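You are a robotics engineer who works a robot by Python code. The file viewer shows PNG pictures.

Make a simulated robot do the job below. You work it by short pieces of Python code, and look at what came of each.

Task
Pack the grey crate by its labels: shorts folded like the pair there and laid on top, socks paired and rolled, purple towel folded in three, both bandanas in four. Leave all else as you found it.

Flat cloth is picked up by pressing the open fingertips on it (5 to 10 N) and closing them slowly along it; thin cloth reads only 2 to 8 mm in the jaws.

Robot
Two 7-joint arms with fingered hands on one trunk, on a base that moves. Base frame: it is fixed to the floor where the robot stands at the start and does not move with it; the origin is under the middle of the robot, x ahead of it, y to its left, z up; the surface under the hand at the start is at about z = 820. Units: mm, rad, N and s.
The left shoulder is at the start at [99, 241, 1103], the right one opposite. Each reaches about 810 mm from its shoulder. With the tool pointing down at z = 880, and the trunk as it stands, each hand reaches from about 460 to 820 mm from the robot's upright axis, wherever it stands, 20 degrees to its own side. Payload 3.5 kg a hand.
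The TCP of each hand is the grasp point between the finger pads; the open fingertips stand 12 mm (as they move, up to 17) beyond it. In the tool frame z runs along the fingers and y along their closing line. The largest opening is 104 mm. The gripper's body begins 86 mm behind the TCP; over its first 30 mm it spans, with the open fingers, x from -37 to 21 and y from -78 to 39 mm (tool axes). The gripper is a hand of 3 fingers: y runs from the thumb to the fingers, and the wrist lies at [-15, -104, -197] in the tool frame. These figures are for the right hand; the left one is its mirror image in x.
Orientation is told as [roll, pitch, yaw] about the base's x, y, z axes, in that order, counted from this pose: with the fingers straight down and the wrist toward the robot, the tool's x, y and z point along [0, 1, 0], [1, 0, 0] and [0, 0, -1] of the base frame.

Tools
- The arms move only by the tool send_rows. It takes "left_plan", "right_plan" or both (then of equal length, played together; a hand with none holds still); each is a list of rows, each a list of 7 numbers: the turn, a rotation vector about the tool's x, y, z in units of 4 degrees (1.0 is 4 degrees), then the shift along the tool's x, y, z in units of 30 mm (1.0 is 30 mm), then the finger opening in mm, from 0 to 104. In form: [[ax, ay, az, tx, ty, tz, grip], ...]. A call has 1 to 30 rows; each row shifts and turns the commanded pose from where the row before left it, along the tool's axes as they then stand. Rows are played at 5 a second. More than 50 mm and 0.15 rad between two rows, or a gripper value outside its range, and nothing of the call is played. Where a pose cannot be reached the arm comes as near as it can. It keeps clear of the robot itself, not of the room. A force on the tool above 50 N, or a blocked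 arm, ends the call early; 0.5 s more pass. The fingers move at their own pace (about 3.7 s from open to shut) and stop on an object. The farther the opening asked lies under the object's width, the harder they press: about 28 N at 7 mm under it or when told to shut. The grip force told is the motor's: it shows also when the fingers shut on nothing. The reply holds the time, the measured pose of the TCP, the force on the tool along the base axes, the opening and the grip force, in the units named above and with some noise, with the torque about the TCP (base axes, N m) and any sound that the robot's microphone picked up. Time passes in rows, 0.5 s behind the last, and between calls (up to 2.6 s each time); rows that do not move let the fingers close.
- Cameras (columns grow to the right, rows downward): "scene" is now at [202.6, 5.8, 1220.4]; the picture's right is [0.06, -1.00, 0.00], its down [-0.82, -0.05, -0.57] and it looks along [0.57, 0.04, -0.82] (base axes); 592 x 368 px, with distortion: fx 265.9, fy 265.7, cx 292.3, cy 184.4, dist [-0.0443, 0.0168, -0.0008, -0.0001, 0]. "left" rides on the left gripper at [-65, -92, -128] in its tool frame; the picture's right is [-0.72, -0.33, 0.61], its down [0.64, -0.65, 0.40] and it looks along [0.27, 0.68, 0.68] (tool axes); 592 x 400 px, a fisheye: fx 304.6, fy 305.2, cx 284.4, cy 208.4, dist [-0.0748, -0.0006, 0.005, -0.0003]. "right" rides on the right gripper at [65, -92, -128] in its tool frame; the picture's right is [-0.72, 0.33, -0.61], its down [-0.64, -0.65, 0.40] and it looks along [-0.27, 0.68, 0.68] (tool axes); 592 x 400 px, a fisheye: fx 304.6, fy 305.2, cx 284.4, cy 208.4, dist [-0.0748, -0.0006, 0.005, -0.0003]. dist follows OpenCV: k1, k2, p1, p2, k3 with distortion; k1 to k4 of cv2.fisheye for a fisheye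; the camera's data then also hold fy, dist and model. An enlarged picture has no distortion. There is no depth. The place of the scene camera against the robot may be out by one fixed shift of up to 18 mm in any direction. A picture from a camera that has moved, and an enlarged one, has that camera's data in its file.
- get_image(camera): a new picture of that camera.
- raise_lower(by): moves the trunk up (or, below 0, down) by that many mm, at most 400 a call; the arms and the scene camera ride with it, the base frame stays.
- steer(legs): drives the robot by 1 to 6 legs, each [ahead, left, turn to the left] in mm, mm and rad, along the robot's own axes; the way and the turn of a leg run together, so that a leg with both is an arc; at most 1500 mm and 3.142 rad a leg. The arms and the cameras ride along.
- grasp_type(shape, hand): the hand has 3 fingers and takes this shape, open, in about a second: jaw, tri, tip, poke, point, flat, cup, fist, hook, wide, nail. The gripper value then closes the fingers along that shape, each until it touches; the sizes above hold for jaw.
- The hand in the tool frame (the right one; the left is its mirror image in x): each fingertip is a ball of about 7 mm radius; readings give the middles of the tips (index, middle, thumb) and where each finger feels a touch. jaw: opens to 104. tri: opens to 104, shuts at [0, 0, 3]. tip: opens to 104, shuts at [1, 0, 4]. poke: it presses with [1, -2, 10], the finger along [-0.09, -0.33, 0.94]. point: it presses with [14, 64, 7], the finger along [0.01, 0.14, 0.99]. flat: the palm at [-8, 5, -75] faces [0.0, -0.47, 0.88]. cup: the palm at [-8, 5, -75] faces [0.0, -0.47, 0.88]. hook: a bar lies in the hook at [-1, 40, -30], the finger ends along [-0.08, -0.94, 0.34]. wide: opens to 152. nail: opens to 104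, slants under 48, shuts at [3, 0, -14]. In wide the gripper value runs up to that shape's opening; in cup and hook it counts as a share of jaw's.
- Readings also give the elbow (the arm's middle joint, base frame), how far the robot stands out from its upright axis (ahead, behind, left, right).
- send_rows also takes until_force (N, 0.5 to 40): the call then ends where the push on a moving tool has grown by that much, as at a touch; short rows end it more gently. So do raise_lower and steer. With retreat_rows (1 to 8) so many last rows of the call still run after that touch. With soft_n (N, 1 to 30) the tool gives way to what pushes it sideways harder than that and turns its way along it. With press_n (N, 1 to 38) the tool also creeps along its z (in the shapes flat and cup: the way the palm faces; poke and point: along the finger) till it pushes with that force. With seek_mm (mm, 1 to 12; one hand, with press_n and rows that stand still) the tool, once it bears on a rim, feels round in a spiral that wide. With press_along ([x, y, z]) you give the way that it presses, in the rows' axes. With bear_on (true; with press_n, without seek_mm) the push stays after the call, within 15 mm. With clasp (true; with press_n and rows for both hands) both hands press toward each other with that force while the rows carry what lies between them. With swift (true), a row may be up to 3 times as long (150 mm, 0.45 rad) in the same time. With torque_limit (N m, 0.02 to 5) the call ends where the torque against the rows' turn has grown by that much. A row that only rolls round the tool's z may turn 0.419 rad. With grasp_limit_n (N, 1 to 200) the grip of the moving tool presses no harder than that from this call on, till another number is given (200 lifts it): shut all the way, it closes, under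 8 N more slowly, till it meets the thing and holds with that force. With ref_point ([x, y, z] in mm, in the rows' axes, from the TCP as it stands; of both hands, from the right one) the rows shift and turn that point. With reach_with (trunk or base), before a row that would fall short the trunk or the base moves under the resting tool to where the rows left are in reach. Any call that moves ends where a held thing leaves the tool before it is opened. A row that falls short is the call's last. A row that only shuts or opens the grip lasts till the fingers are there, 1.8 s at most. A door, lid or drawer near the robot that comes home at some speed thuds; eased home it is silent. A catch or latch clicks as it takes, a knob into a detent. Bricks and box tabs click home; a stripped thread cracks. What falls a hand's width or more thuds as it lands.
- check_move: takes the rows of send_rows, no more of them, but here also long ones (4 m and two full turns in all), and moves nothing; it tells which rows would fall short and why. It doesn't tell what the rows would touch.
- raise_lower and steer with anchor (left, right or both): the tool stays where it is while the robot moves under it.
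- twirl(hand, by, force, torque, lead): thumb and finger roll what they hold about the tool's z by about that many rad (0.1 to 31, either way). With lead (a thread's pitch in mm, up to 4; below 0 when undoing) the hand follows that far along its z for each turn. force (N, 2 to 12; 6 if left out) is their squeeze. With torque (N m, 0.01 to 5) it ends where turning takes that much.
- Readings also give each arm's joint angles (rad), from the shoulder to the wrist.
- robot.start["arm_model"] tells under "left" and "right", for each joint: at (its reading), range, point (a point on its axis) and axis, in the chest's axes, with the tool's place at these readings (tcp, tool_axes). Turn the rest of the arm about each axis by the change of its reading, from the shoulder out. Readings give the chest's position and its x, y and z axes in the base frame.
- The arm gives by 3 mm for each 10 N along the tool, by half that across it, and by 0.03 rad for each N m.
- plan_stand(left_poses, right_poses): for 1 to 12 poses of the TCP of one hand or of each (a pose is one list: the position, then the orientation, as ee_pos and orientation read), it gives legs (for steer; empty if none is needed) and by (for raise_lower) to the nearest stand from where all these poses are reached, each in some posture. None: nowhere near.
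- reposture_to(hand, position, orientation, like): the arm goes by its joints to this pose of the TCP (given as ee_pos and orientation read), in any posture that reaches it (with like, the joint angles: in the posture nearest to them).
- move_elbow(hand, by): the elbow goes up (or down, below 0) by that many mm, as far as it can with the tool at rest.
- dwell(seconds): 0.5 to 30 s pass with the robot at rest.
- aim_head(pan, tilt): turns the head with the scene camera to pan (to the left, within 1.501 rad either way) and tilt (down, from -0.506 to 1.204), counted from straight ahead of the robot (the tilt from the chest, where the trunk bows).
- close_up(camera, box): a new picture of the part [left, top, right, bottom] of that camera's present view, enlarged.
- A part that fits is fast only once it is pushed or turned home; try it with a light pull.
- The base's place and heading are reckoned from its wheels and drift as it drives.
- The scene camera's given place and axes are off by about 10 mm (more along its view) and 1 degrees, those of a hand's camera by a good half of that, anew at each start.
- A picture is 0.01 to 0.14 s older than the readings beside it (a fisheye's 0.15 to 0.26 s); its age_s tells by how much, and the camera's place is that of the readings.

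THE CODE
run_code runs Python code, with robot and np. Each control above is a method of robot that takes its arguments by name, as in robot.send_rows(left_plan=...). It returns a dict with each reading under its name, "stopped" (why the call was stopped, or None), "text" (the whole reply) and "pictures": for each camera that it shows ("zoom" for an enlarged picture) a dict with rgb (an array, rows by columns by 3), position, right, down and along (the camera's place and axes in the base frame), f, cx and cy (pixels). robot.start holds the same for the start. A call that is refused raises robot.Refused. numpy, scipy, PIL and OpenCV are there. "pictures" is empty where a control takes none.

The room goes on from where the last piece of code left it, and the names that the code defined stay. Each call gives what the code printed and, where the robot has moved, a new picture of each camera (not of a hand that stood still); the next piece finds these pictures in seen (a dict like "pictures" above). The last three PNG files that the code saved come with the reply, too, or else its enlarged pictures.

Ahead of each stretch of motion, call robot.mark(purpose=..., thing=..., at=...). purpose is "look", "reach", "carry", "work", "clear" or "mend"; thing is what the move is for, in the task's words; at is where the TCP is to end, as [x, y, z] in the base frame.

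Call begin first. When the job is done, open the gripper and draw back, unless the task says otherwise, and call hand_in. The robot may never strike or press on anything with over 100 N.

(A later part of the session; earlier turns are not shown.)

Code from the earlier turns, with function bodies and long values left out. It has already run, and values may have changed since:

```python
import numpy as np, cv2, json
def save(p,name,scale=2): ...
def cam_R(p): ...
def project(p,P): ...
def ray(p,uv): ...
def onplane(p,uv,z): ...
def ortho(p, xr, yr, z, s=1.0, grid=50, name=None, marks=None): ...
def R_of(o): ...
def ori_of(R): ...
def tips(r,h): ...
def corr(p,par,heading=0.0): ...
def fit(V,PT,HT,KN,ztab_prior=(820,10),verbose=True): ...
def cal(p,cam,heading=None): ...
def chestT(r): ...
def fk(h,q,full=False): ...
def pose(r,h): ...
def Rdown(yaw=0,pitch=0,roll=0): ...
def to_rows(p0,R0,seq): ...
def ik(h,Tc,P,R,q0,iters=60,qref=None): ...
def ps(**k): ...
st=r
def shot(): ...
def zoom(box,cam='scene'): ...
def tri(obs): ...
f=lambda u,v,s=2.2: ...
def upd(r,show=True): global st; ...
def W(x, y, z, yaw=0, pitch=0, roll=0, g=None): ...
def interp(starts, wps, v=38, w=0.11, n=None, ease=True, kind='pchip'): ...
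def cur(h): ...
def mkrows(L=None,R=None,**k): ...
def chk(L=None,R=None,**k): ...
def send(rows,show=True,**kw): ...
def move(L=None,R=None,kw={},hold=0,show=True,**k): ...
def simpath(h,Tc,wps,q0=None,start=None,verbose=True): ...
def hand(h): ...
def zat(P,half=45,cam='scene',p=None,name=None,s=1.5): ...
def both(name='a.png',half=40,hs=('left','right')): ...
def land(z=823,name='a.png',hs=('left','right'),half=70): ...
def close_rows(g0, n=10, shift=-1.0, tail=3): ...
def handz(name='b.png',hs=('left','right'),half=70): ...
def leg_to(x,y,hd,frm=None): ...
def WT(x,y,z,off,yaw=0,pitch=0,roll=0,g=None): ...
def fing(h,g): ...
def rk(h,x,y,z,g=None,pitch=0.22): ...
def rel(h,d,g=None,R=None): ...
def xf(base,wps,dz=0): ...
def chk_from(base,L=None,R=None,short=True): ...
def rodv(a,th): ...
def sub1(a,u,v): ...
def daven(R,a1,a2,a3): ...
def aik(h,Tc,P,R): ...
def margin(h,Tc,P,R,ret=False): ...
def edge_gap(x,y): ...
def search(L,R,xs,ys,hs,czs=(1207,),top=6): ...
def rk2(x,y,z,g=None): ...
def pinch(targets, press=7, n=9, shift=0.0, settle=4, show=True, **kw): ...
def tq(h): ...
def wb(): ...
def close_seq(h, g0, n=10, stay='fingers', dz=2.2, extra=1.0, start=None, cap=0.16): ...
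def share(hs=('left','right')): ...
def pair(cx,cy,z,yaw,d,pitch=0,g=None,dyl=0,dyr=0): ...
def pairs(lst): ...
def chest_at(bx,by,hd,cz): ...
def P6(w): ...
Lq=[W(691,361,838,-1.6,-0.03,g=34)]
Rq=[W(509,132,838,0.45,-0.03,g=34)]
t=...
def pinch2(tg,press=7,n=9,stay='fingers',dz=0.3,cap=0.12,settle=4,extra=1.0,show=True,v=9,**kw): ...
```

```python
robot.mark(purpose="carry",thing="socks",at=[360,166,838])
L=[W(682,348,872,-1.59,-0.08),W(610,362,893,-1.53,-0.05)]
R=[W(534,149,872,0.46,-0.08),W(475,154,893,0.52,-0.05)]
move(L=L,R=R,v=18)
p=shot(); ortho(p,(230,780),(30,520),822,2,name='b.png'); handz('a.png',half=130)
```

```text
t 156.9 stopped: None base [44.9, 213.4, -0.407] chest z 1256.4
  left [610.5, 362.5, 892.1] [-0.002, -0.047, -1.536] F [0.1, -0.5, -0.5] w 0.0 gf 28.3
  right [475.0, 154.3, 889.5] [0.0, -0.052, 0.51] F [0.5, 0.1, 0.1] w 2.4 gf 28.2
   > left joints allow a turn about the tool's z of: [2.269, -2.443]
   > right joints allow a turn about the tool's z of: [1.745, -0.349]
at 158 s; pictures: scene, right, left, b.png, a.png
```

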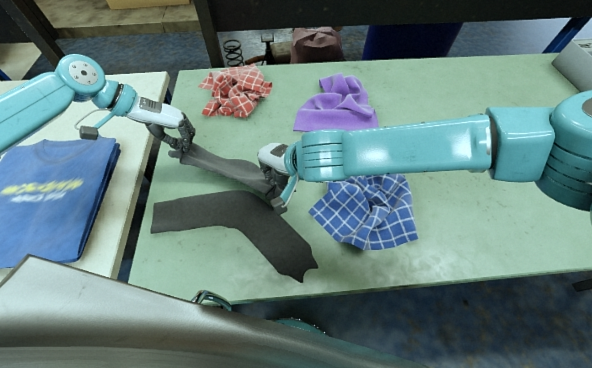

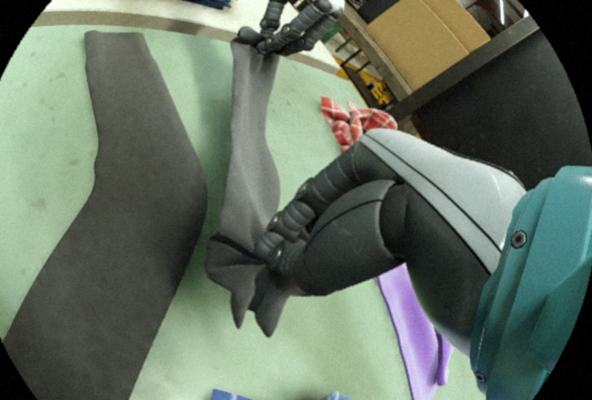

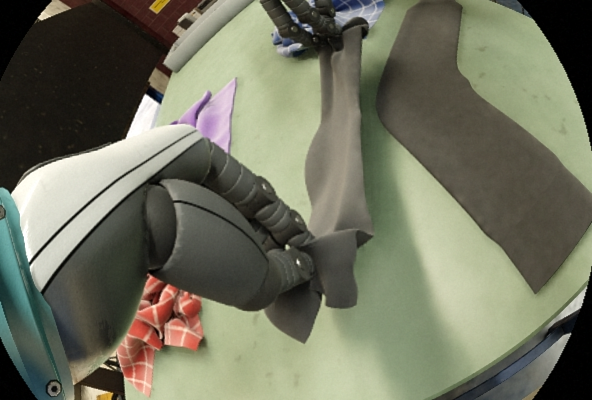

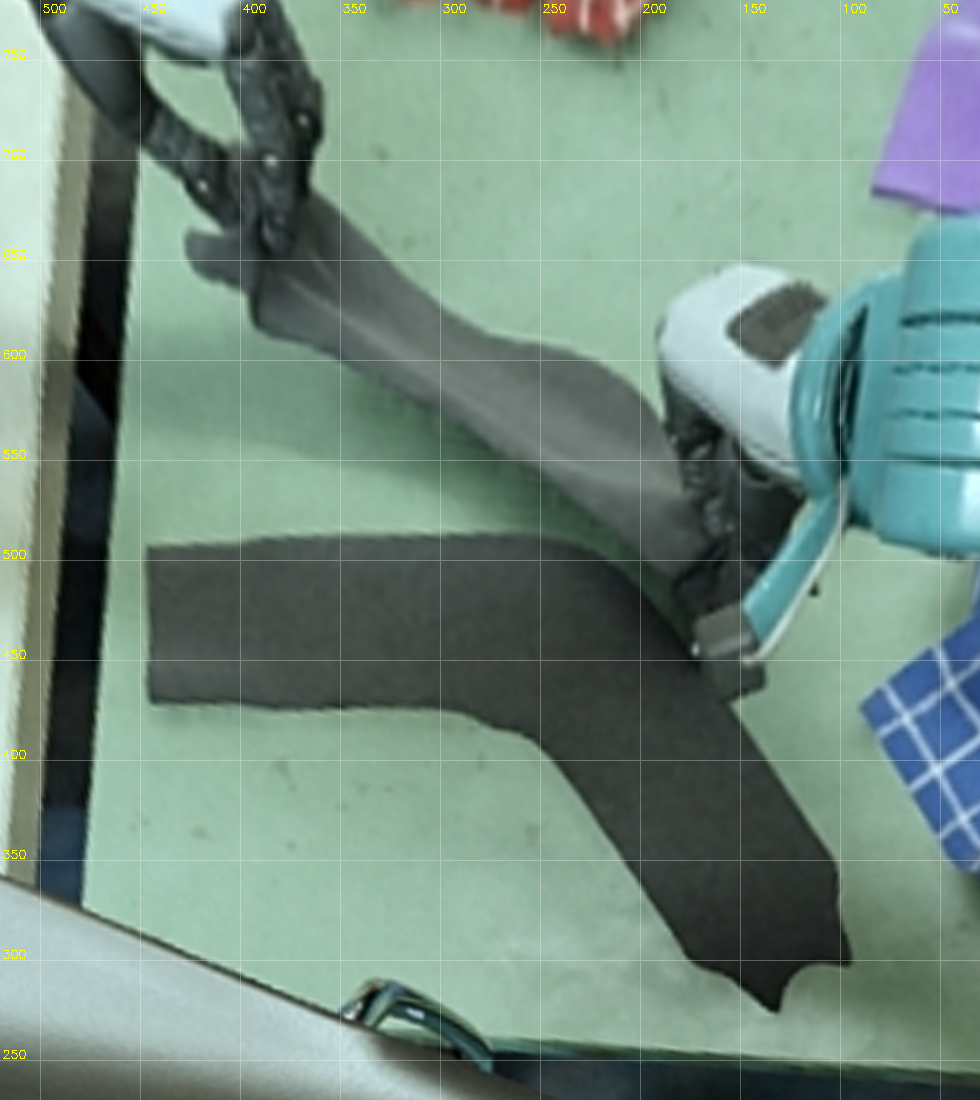

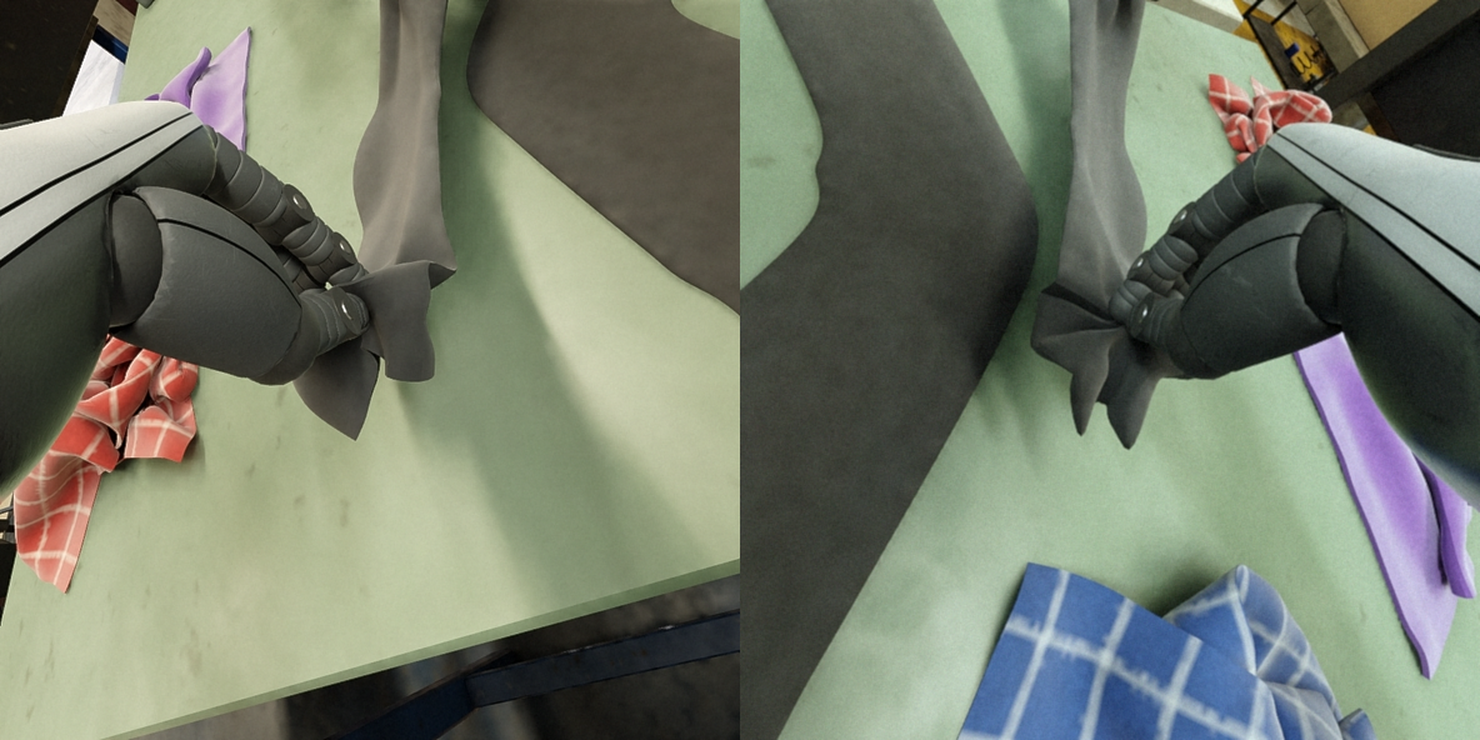

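```python
L=[W(560,372,915,-1.5,-0.05),W(515,381,893,-1.46,-0.05),W(478,388,858,-1.43,-0.05),W(469,390,840,-1.43,-0.05)]
R=[W(440,150,915,0.55,-0.05),W(402,157,893,0.59,-0.05),W(368,164,858,0.62,-0.05),W(360,166,840,0.62,-0.05)]
t=chk(L=L,R=R,v=16)
move(L=L,R=R,v=16,hold=1)
p=shot(); ortho(p,(230,620),(30,520),824,2,name='b.png'); handz('a.png',half=130)
```

```text
13 rows: every row is in reach
t 160.9 stopped: None base [44.9, 213.4, -0.407] chest z 1255.5
  left [468.3, 389.1, 840.2] [0.004, -0.049, -1.428] F [-0.1, -0.3, 0.5] w 0.0 gf 28.3
  right [360.2, 164.8, 840.4] [-0.003, -0.052, 0.623] F [0.0, -0.1, 1.6] w 2.4 gf 27.6
   > left joints allow a turn about the tool's z of: [2.967, 0.0]
   > right joints allow a turn about the tool's z of: [0.698, -0.873]
at 161 s; pictures: scene, right, left, b.png, a.png
```

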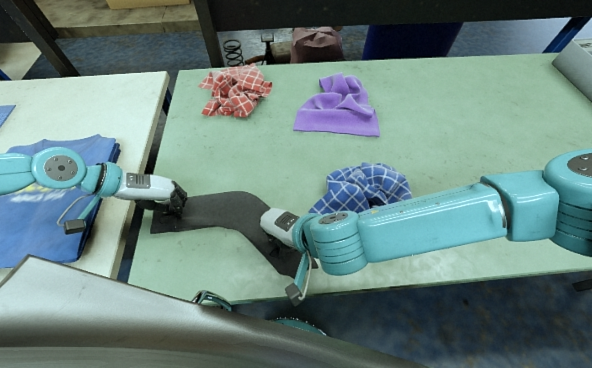

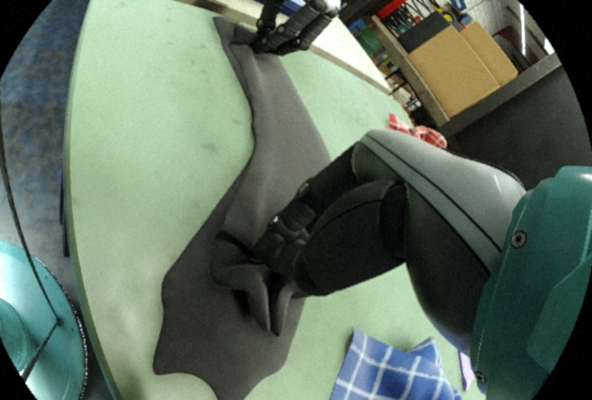

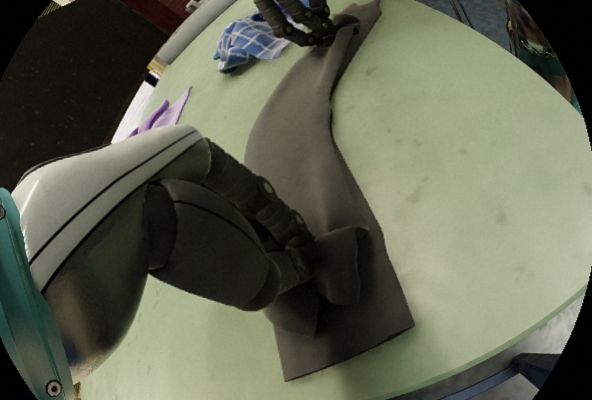

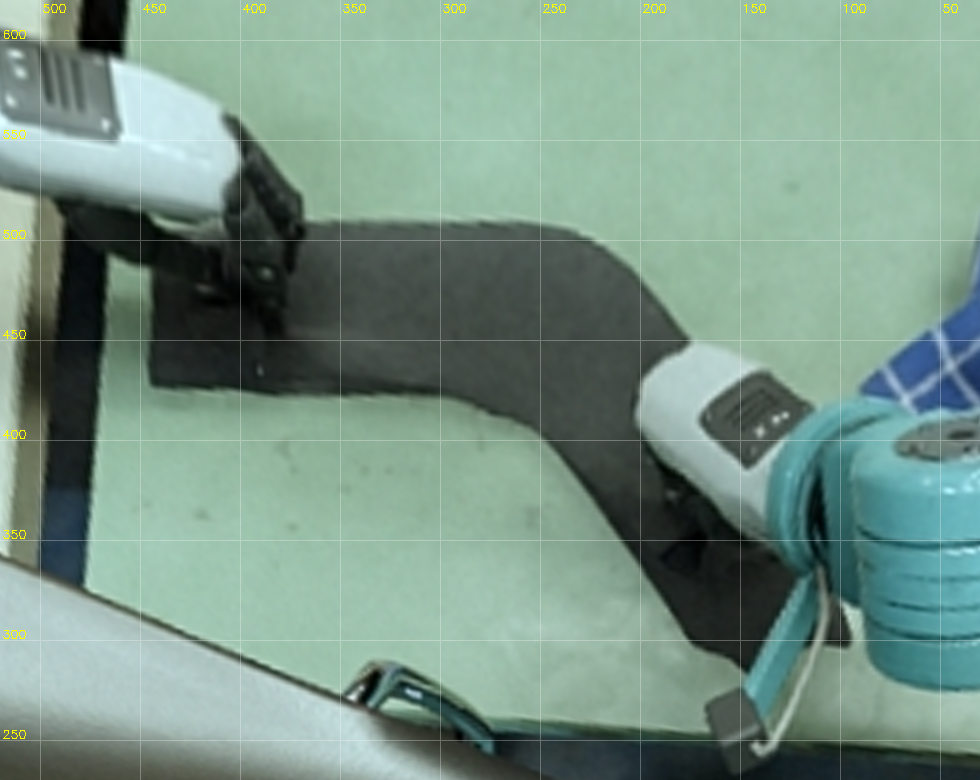

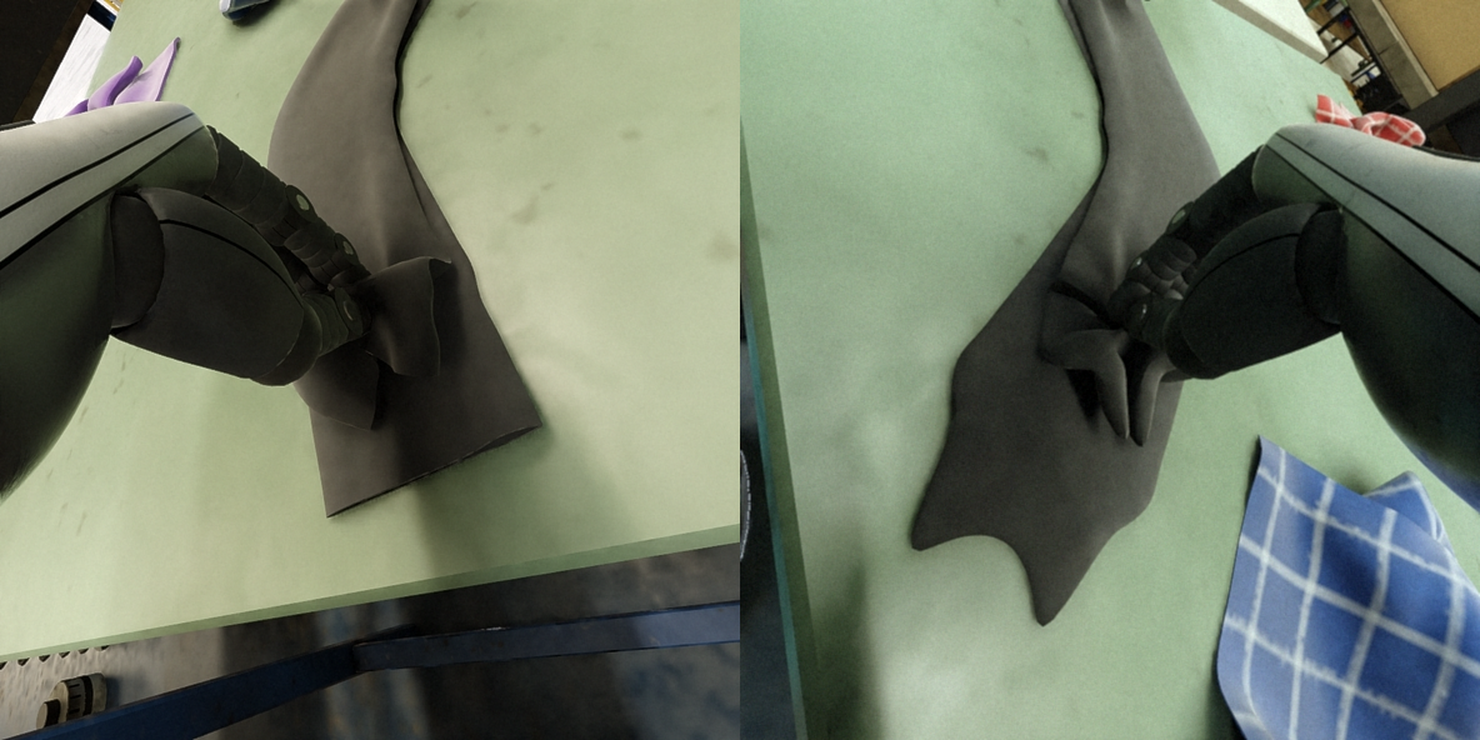

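```python
robot.mark(purpose="clear",thing="socks",at=[335,148,880])
def open_seq(h,g1,n=7,z=None,stay='fingers',pitch=-0.04,over=0):
    P0,R0=pose(st,h); o=ori_of(R0); th=lambda g:np.array([0,-(g/2+8),2.5]); fi=lambda g:np.array([0,g/2+7,4.0])
    F=P0+R0@fi(4); T=P0+R0@th(4); seq=[]
    for i in range(n):
        a=(i+1)/n; g=g1*a; b=min(1,a*3); R=R_of([o[0],o[1]*(1-b)+pitch*b,o[2]]); ge=max(g,4)
        P={'fingers':F-R@fi(ge),'thumb':T-R@th(ge),'mid':(F+T)/2-R@(fi(ge)+th(ge))/2}[stay].copy()
        P[2]=P0[2] if z is None else P0[2]*(1-b)+z*b
        seq.append((P,R,g))
    return to_rows(P0,R0,seq)+[[0,0,0,0,0,0,g1]]*2
send({'left_plan':open_seq('left',40,9,836),'right_plan':open_seq('right',56,9,836)})
move(L=[rel('left',[0,0,30]),W(560,430,930,-1.3,0,g=44)],R=[rel('right',[0,0,30]),W(335,130,900,0.62,0,g=44)])
p=shot(); ortho(p,(230,620),(30,520),824,2,name='b.png'); handz('a.png',half=150)
```

```text
t 163.8 stopped: None base [44.9, 213.4, -0.407] chest z 1255.4
  left [465.4, 406.8, 836.0] [-0.003, -0.038, -1.428] F [-0.4, -0.3, 0.4] w 38.8 gf 0.0
  right [338.8, 149.3, 836.1] [-0.004, -0.038, 0.623] F [0.0, 0.4, 0.5] w 39.5 gf 3.8
   > left joints allow a turn about the tool's z of: [2.967, -0.175]
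   > right joints allow a turn about the tool's z of: [0.524, -2.094]
t 165.1 stopped: None base [44.9, 213.4, -0.407] chest z 1255.4
  left [494.5, 414.5, 907.9] [0.004, -0.023, -1.36] F [0.2, 0.2, -0.5] w 41.6 gf 0.1
  right [337.9, 145.5, 885.4] [-0.003, -0.021, 0.623] F [-0.5, 0.5, -0.6] w 47.6 gf 0.1
   > right hand out of reach, approached as far as the arm can: row 3 (row 3: the arm would meet the robot's body; short by 6.0 mm and 0.0 rad)
   > left joints allow a turn about the tool's z of: [2.967, -0.175]
   > right joints allow a turn about the tool's z of: [0.0, -0.873]
at 165 s; pictures: scene, right, left, b.png, a.png
```

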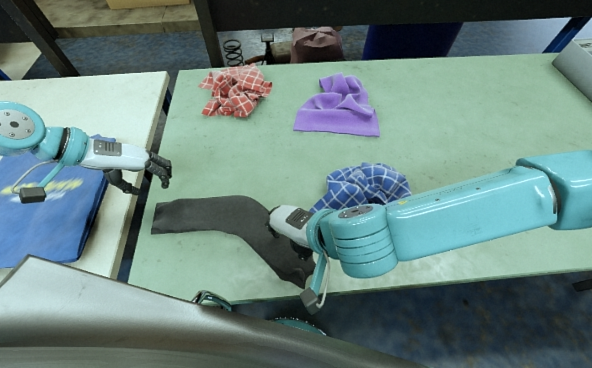

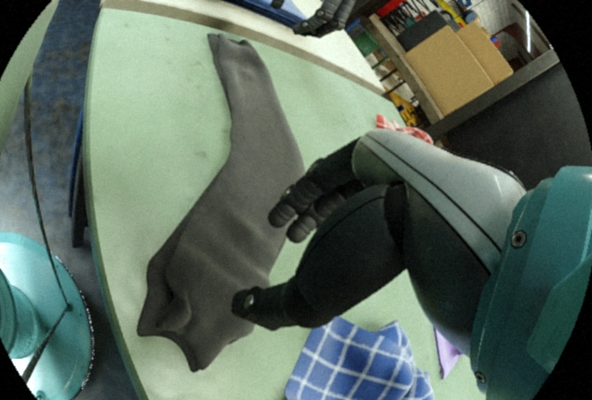

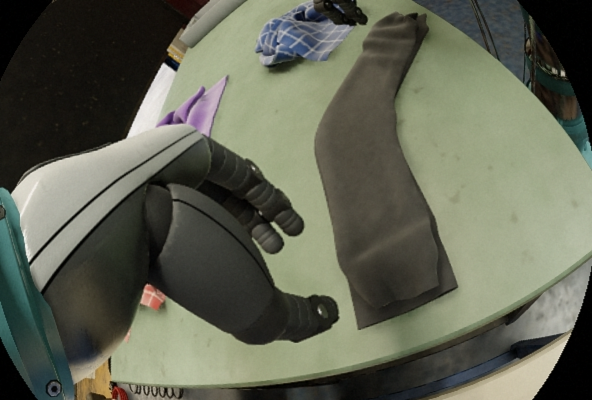

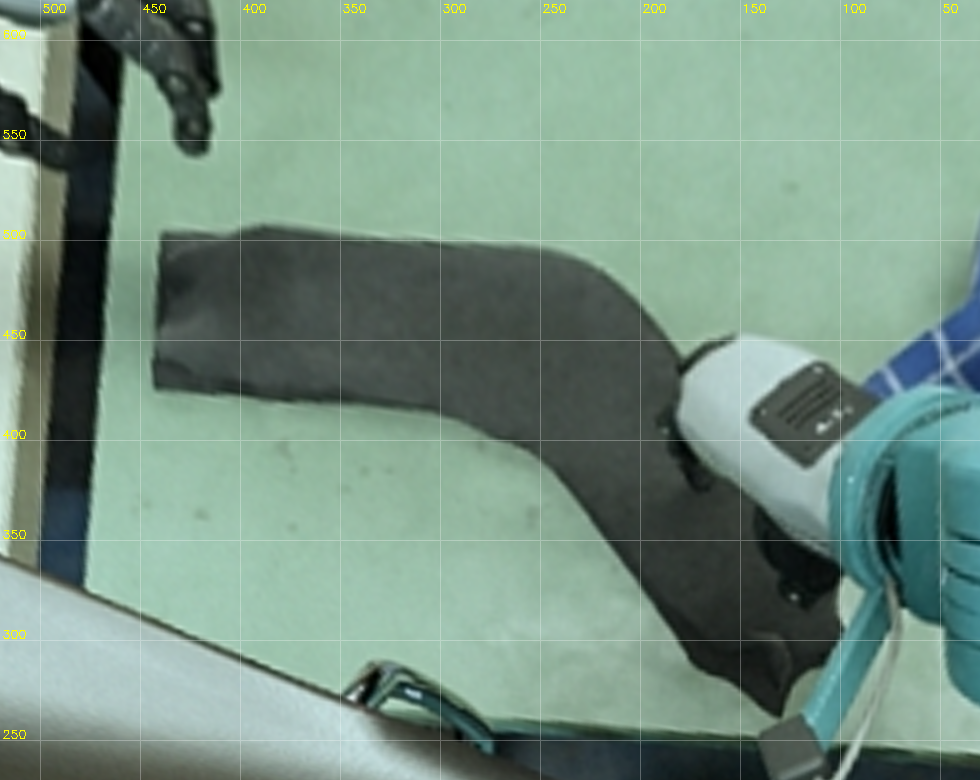

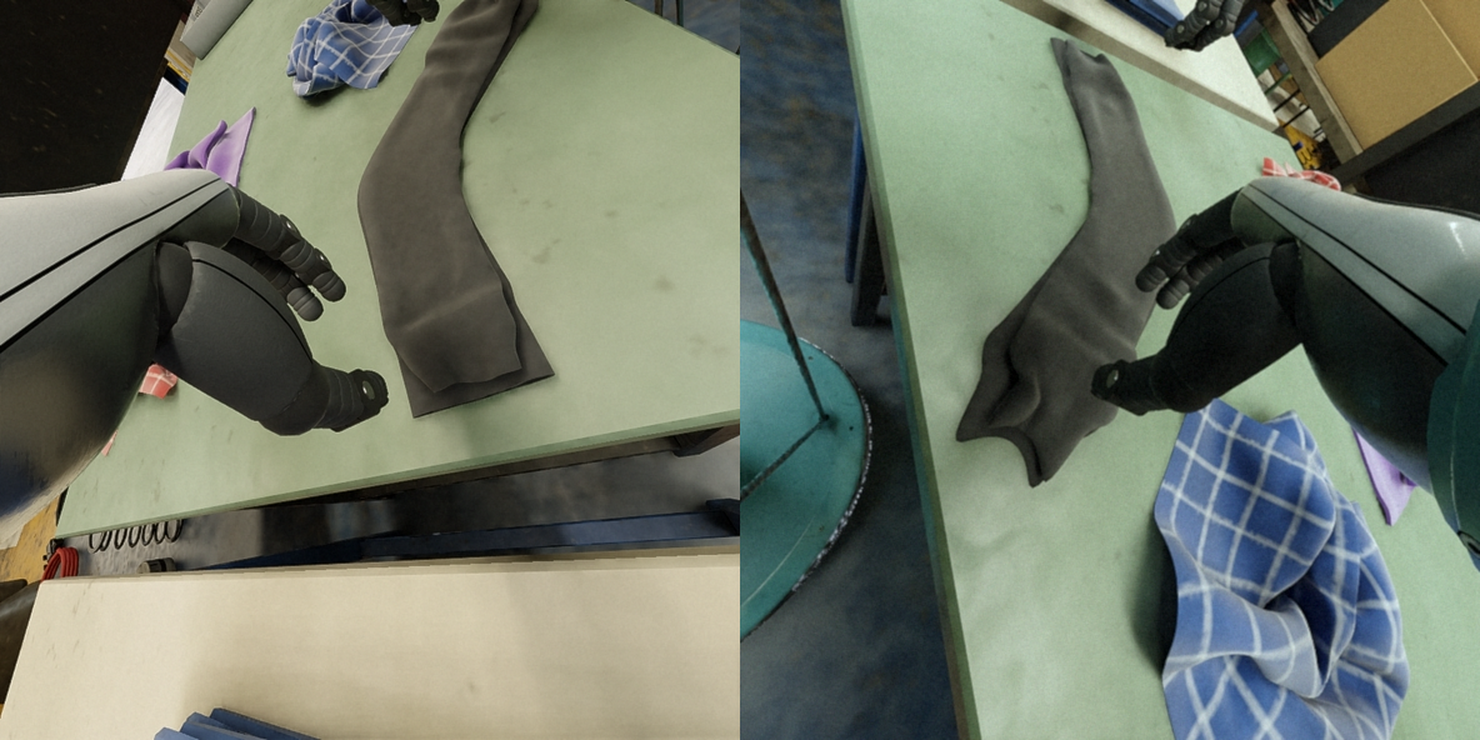

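```python
Rr=[W(300,130,836,0.62,-0.3),W(350,165,850,0.62,1.0),W(400,200,840,0.7,-0.5),W(440,240,855,0.9,1.0),W(455,280,840,1.3,-0.5),W(462,380,860,1.5,1.0),W(462,340,840,1.5,-0.5)]
G=dict(xs=range(-200,41,20),ys=range(50,450,25),hs=np.arange(0.0,1.21,0.1))
print(search(None,Rr,**G,czs=(1255,),top=8))
for b in [(-20,325,0.5),(-40,275,0.6),(-60,250,0.6),(-80,200,0.6)]:
    print(b,chk_from(b,R=[W(330,140,900,0.62,0)]+Rr))
```

```text
[(0.41, -60, 425, 0.3, 1255), (0.4, -40, 425, 0.4, 1255), (0.39, -40, 425, 0.3, 1255), (0.39, -80, 400, 0.5, 1255), (0.38, -20, 425, 0.4, 1255), (0.38, -60, 425, 0.4, 1255), (0.38, -60, 400, 0.5, 1255), (0.38, -100, 400, 0.5, 1255)]
(-20, 325, 0.5) right hand would fall short: row 1, 2, 3, 4, 5 (row 1: the arm would meet the robot's body; short by 392.0 mm and 0.925 rad; another posture of the arm reaches the last pose
(-40, 275, 0.6) right hand would fall short: row 1, 2, 3 (row 1: the arm would meet the robot's body; short by 380.0 mm and 1.012 rad; another posture of the arm reaches the last pose
(-60, 250, 0.6) right hand would fall short: row 1, 2, 3 (row 1: the arm would meet the robot's body; short by 367.0 mm and 1.012 rad; another posture of the arm reaches the last pose
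(-80, 200, 0.6) right hand would fall short: row 1, 2, 3, 7, 8 (row 1: the arm would meet the robot's body; short by 334.0 mm and 1.012 rad; another posture of the arm reaches the last pose
at 165 s; pictures: scene
```

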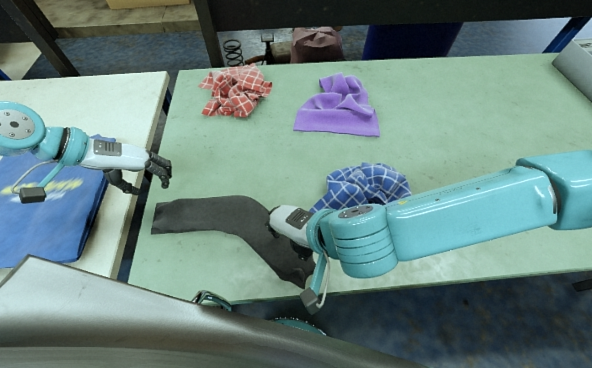

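```python
robot.mark(purpose="reach",thing="socks",at=[305,135,836])
L=[W(540,370,980,-1.0,0,g=44),W(580,290,1040,-0.6,0,g=44)]
t=chk(L=L)
move(L=L,show=False)
upd(robot.steer(legs=[leg_to(-110,290,0.45)],anchor='right'))
upd(robot.aim_head(pan=-0.45,tilt=1.0),False)
p=shot(); ortho(p,(230,620),(30,520),824,2,name='b.png')
chk(R=Rr)
```

```text
8 rows: every row is in reach
t 174.8 stopped: None base [-112.4, 293.4, 0.445] chest z 1255.5
  left [185.1, 744.3, 1039.1] [-0.002, 0.004, 0.253] F [-0.2, -0.2, -0.4] w 43.0 gf 0.2
  right [336.2, 145.0, 885.3] [-0.002, -0.019, 0.618] F [0.1, -0.1, -0.3] w 47.9 gf 0.1
85 rows: right hand would fall short: row 25, 26 (row 25: the arm is stretched; short by 5.0 mm and 0.14 rad; another posture of the arm reaches the last pose; with reach_with the robot looks for a place from which the rows are in reach)
at 176 s; pictures: scene, left, b.png
```

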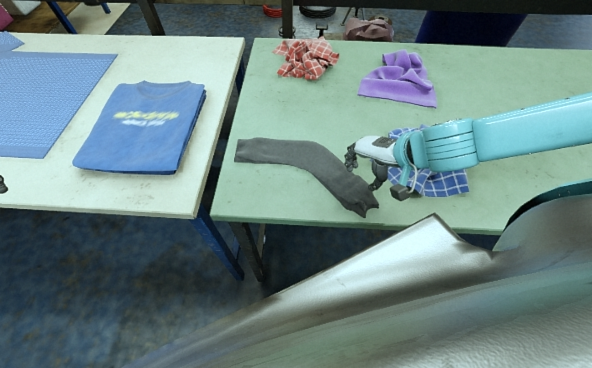

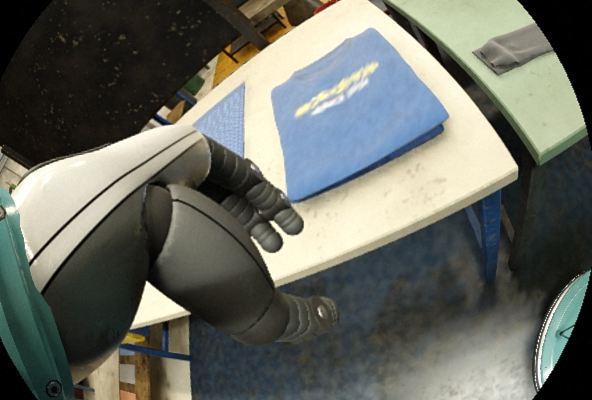

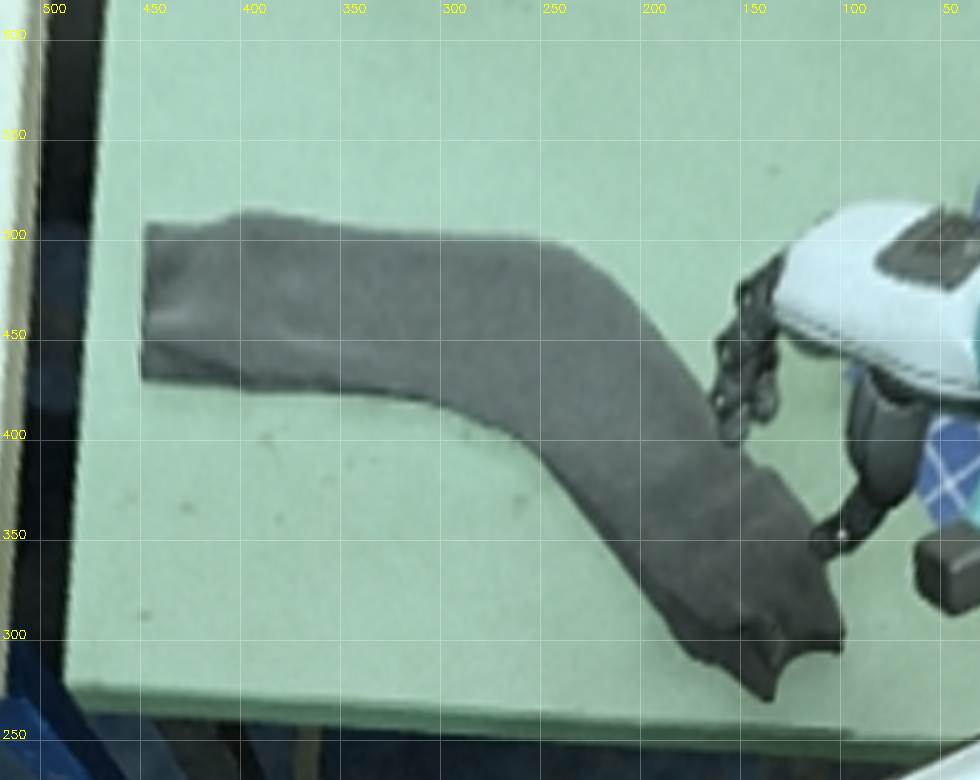

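```python
TH=lambda g:np.array([0,-(g/2+8),2.5]); FI=lambda g:np.array([0,g/2+7,4.0])
robot.mark(purpose="reach",thing="socks",at=[312,135,834])
move(R=[WT(287,116,848,TH(54),yaw=0.66,pitch=-0.07,g=54)],v=20,hold=1,show=False)
def rl(z=824,half=90,name='a.png',h='right',c=None):
    P=st[h+'_ee_pos'] if c is None else c
    a=ortho(hand(h),(P[0]-half,P[0]+half),(P[1]-half,P[1]+half),z,330/half,grid=20,name=name,marks=tips(st,h))
    b=zat(st[h+'_ee_pos'],100,cam=h)['rgb']; b=cv2.resize(b,None,fx=a.shape[0]/b.shape[0],fy=a.shape[0]/b.shape[0],interpolation=cv2.INTER_CUBIC)[:a.shape[0]]
    if b.shape[0]<a.shape[0]: a=a[:b.shape[0]]
    im=np.hstack([a,b]); im=(255*(im/255.)**0.65).astype(np.uint8); save(im,name,1)
rl()
```

```text
at 177 s; pictures: scene, right, a.png
```

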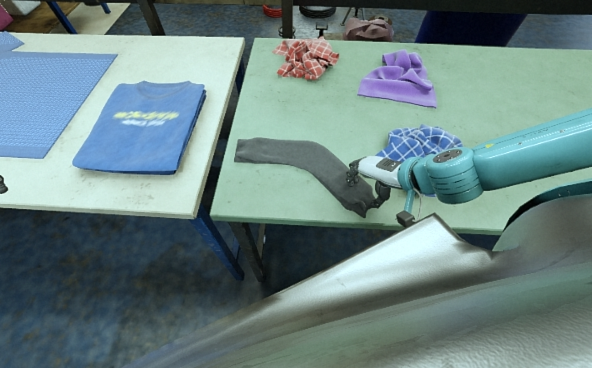

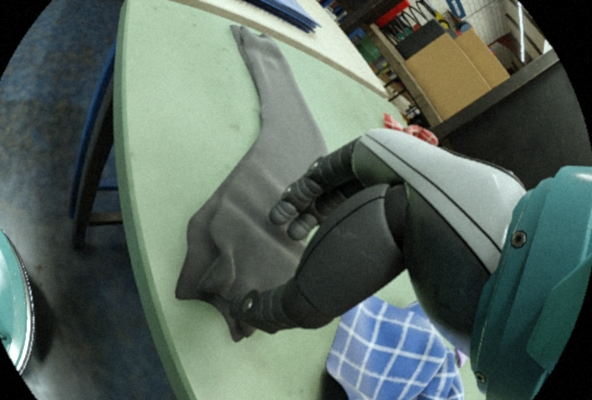

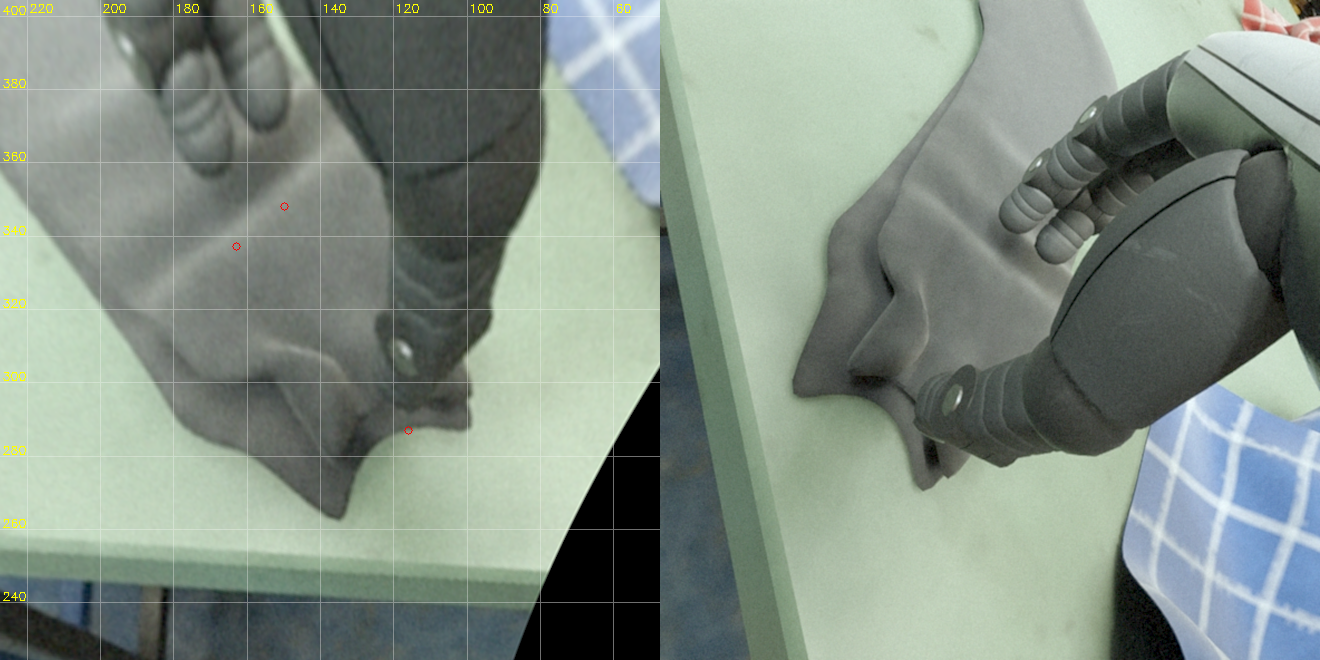

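```python
robot.mark(purpose="work",thing="socks",at=[334,157,836])
pinch2({'right':WT(289,123,834,TH(54),yaw=0.66,pitch=-0.07,g=54)},n=10,settle=3,dz=2.5,cap=0.2,grasp_limit_n=12); rl()
```

```text
t 181.1 stopped: None base [-112.5, 293.4, 0.445] chest z 1255.6
  left [184.3, 744.1, 1039.5] [-0.002, 0.004, 0.253] F [-0.2, -0.5, -0.2] w 43.0 gf 0.0
  right [335.3, 159.8, 832.6] [0.005, -0.192, 0.667] F [-2.0, -2.2, 8.2] w 10.5 gf 11.7
   > right joints allow a turn about the tool's z of: [2.094, -5.061]
at 181 s; pictures: scene, right, a.png
```

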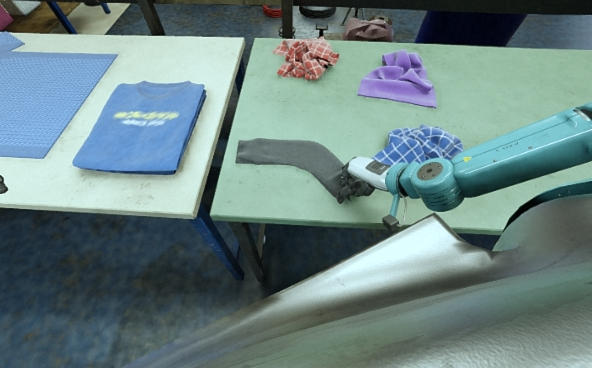

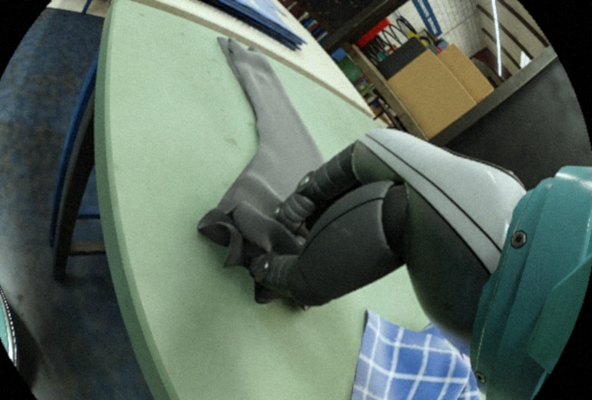

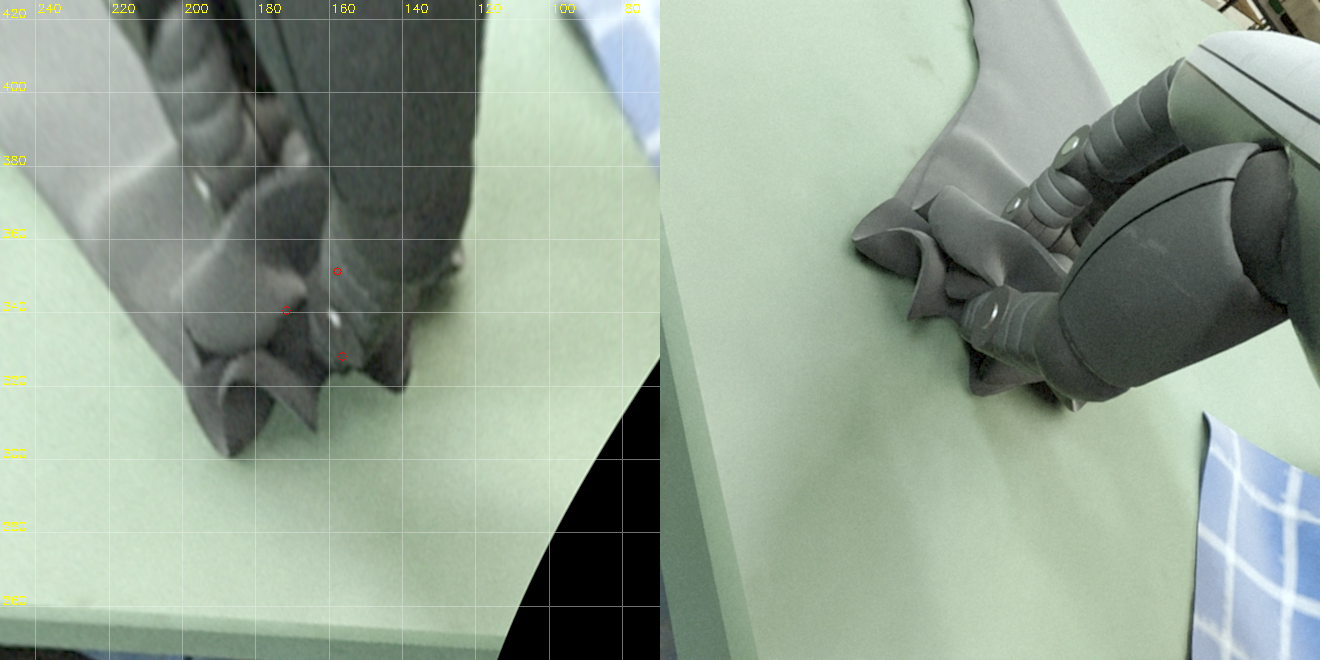

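```python
def fw(P,yaw,s,z,pitch,g=None,lat=0): return W(P[0]+s*np.cos(yaw)-lat*np.sin(yaw),P[1]+s*np.sin(yaw)+lat*np.cos(yaw),z,yaw,pitch,g=g)
P=st['right_ee_pos']
R=[fw(P,0.66,4,858,0.1),fw(P,0.66,30,868,0.55),fw(P,0.66,58,850,1.05)]
t=chk(R=R,w=0.13)
if 'every' in t:
    move(R=R,w=0.13); rl()
    z=zat(st['right_ee_pos'],40); save((255*(z['rgb']/255.)**0.65).astype(np.uint8),'b.png',1.5)
```

```text
11 rows: every row is in reach
t 183.7 stopped: None base [-112.5, 293.4, 0.445] chest z 1255.8
  left [184.2, 744.1, 1039.6] [-0.002, 0.004, 0.253] F [0.0, 0.2, -0.6] w 43.0 gf 0.1
  right [381.6, 195.3, 848.6] [0.0, 1.049, 0.656] F [2.3, -1.1, 7.6] w 6.3 gf 12.0
   > right joints allow a turn about the tool's z of: [1.571, -0.698]
at 184 s; pictures: scene, right, a.png, b.png
```

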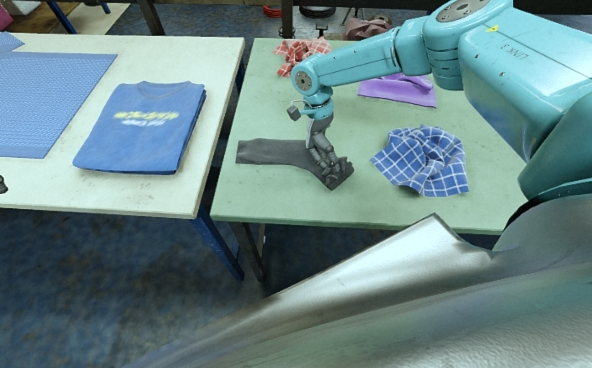

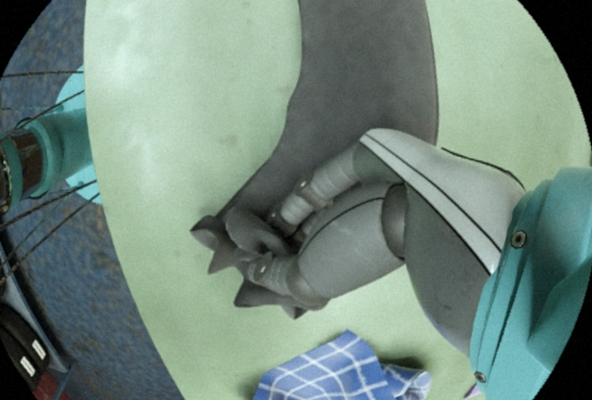

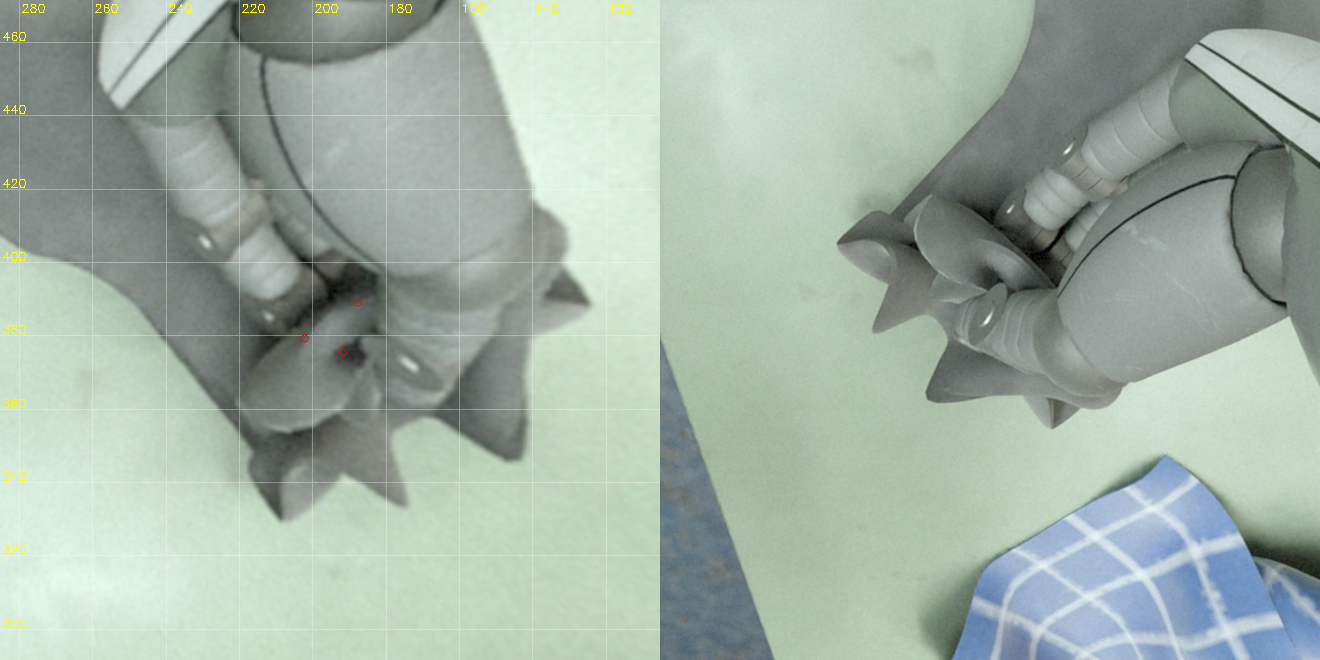

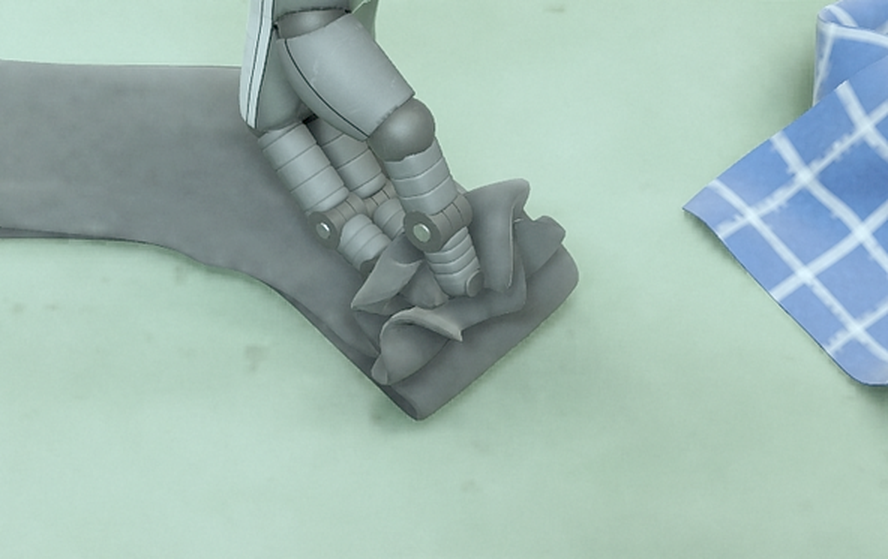

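```python
P=st['right_ee_pos']
R=[fw(P,0.66,-1,857,1.0,g=16),fw(P,0.66,8,870,0.9,g=26),fw(P,0.66,8,893,0.55,g=40),fw(P,0.66,-15,893,0.1,g=50)]
rows,_=mkrows(R=R,w=0.13,v=14,ease=False)
send(rows)
def sv(name='b.png',c=None,half=36):
    z=zat(c if c is not None else [*st['right_ee_pos'][:2],835],half); save((255*(z['rgb']/255.)**0.65).astype(np.uint8),name,1.5); return z
rl(z=830); sv();
```

```text
t 186.0 stopped: None base [-112.5, 293.4, 0.445] chest z 1255.6
  left [185.0, 744.4, 1039.1] [-0.002, 0.004, 0.253] F [-0.3, -0.3, -0.7] w 43.0 gf 0.1
  right [369.1, 185.5, 891.2] [-0.002, 0.106, 0.656] F [1.0, 0.3, -0.1] w 48.6 gf 0.0
   > right joints allow a turn about the tool's z of: [2.094, -0.349]
at 186 s; pictures: scene, right, a.png, b.png
```

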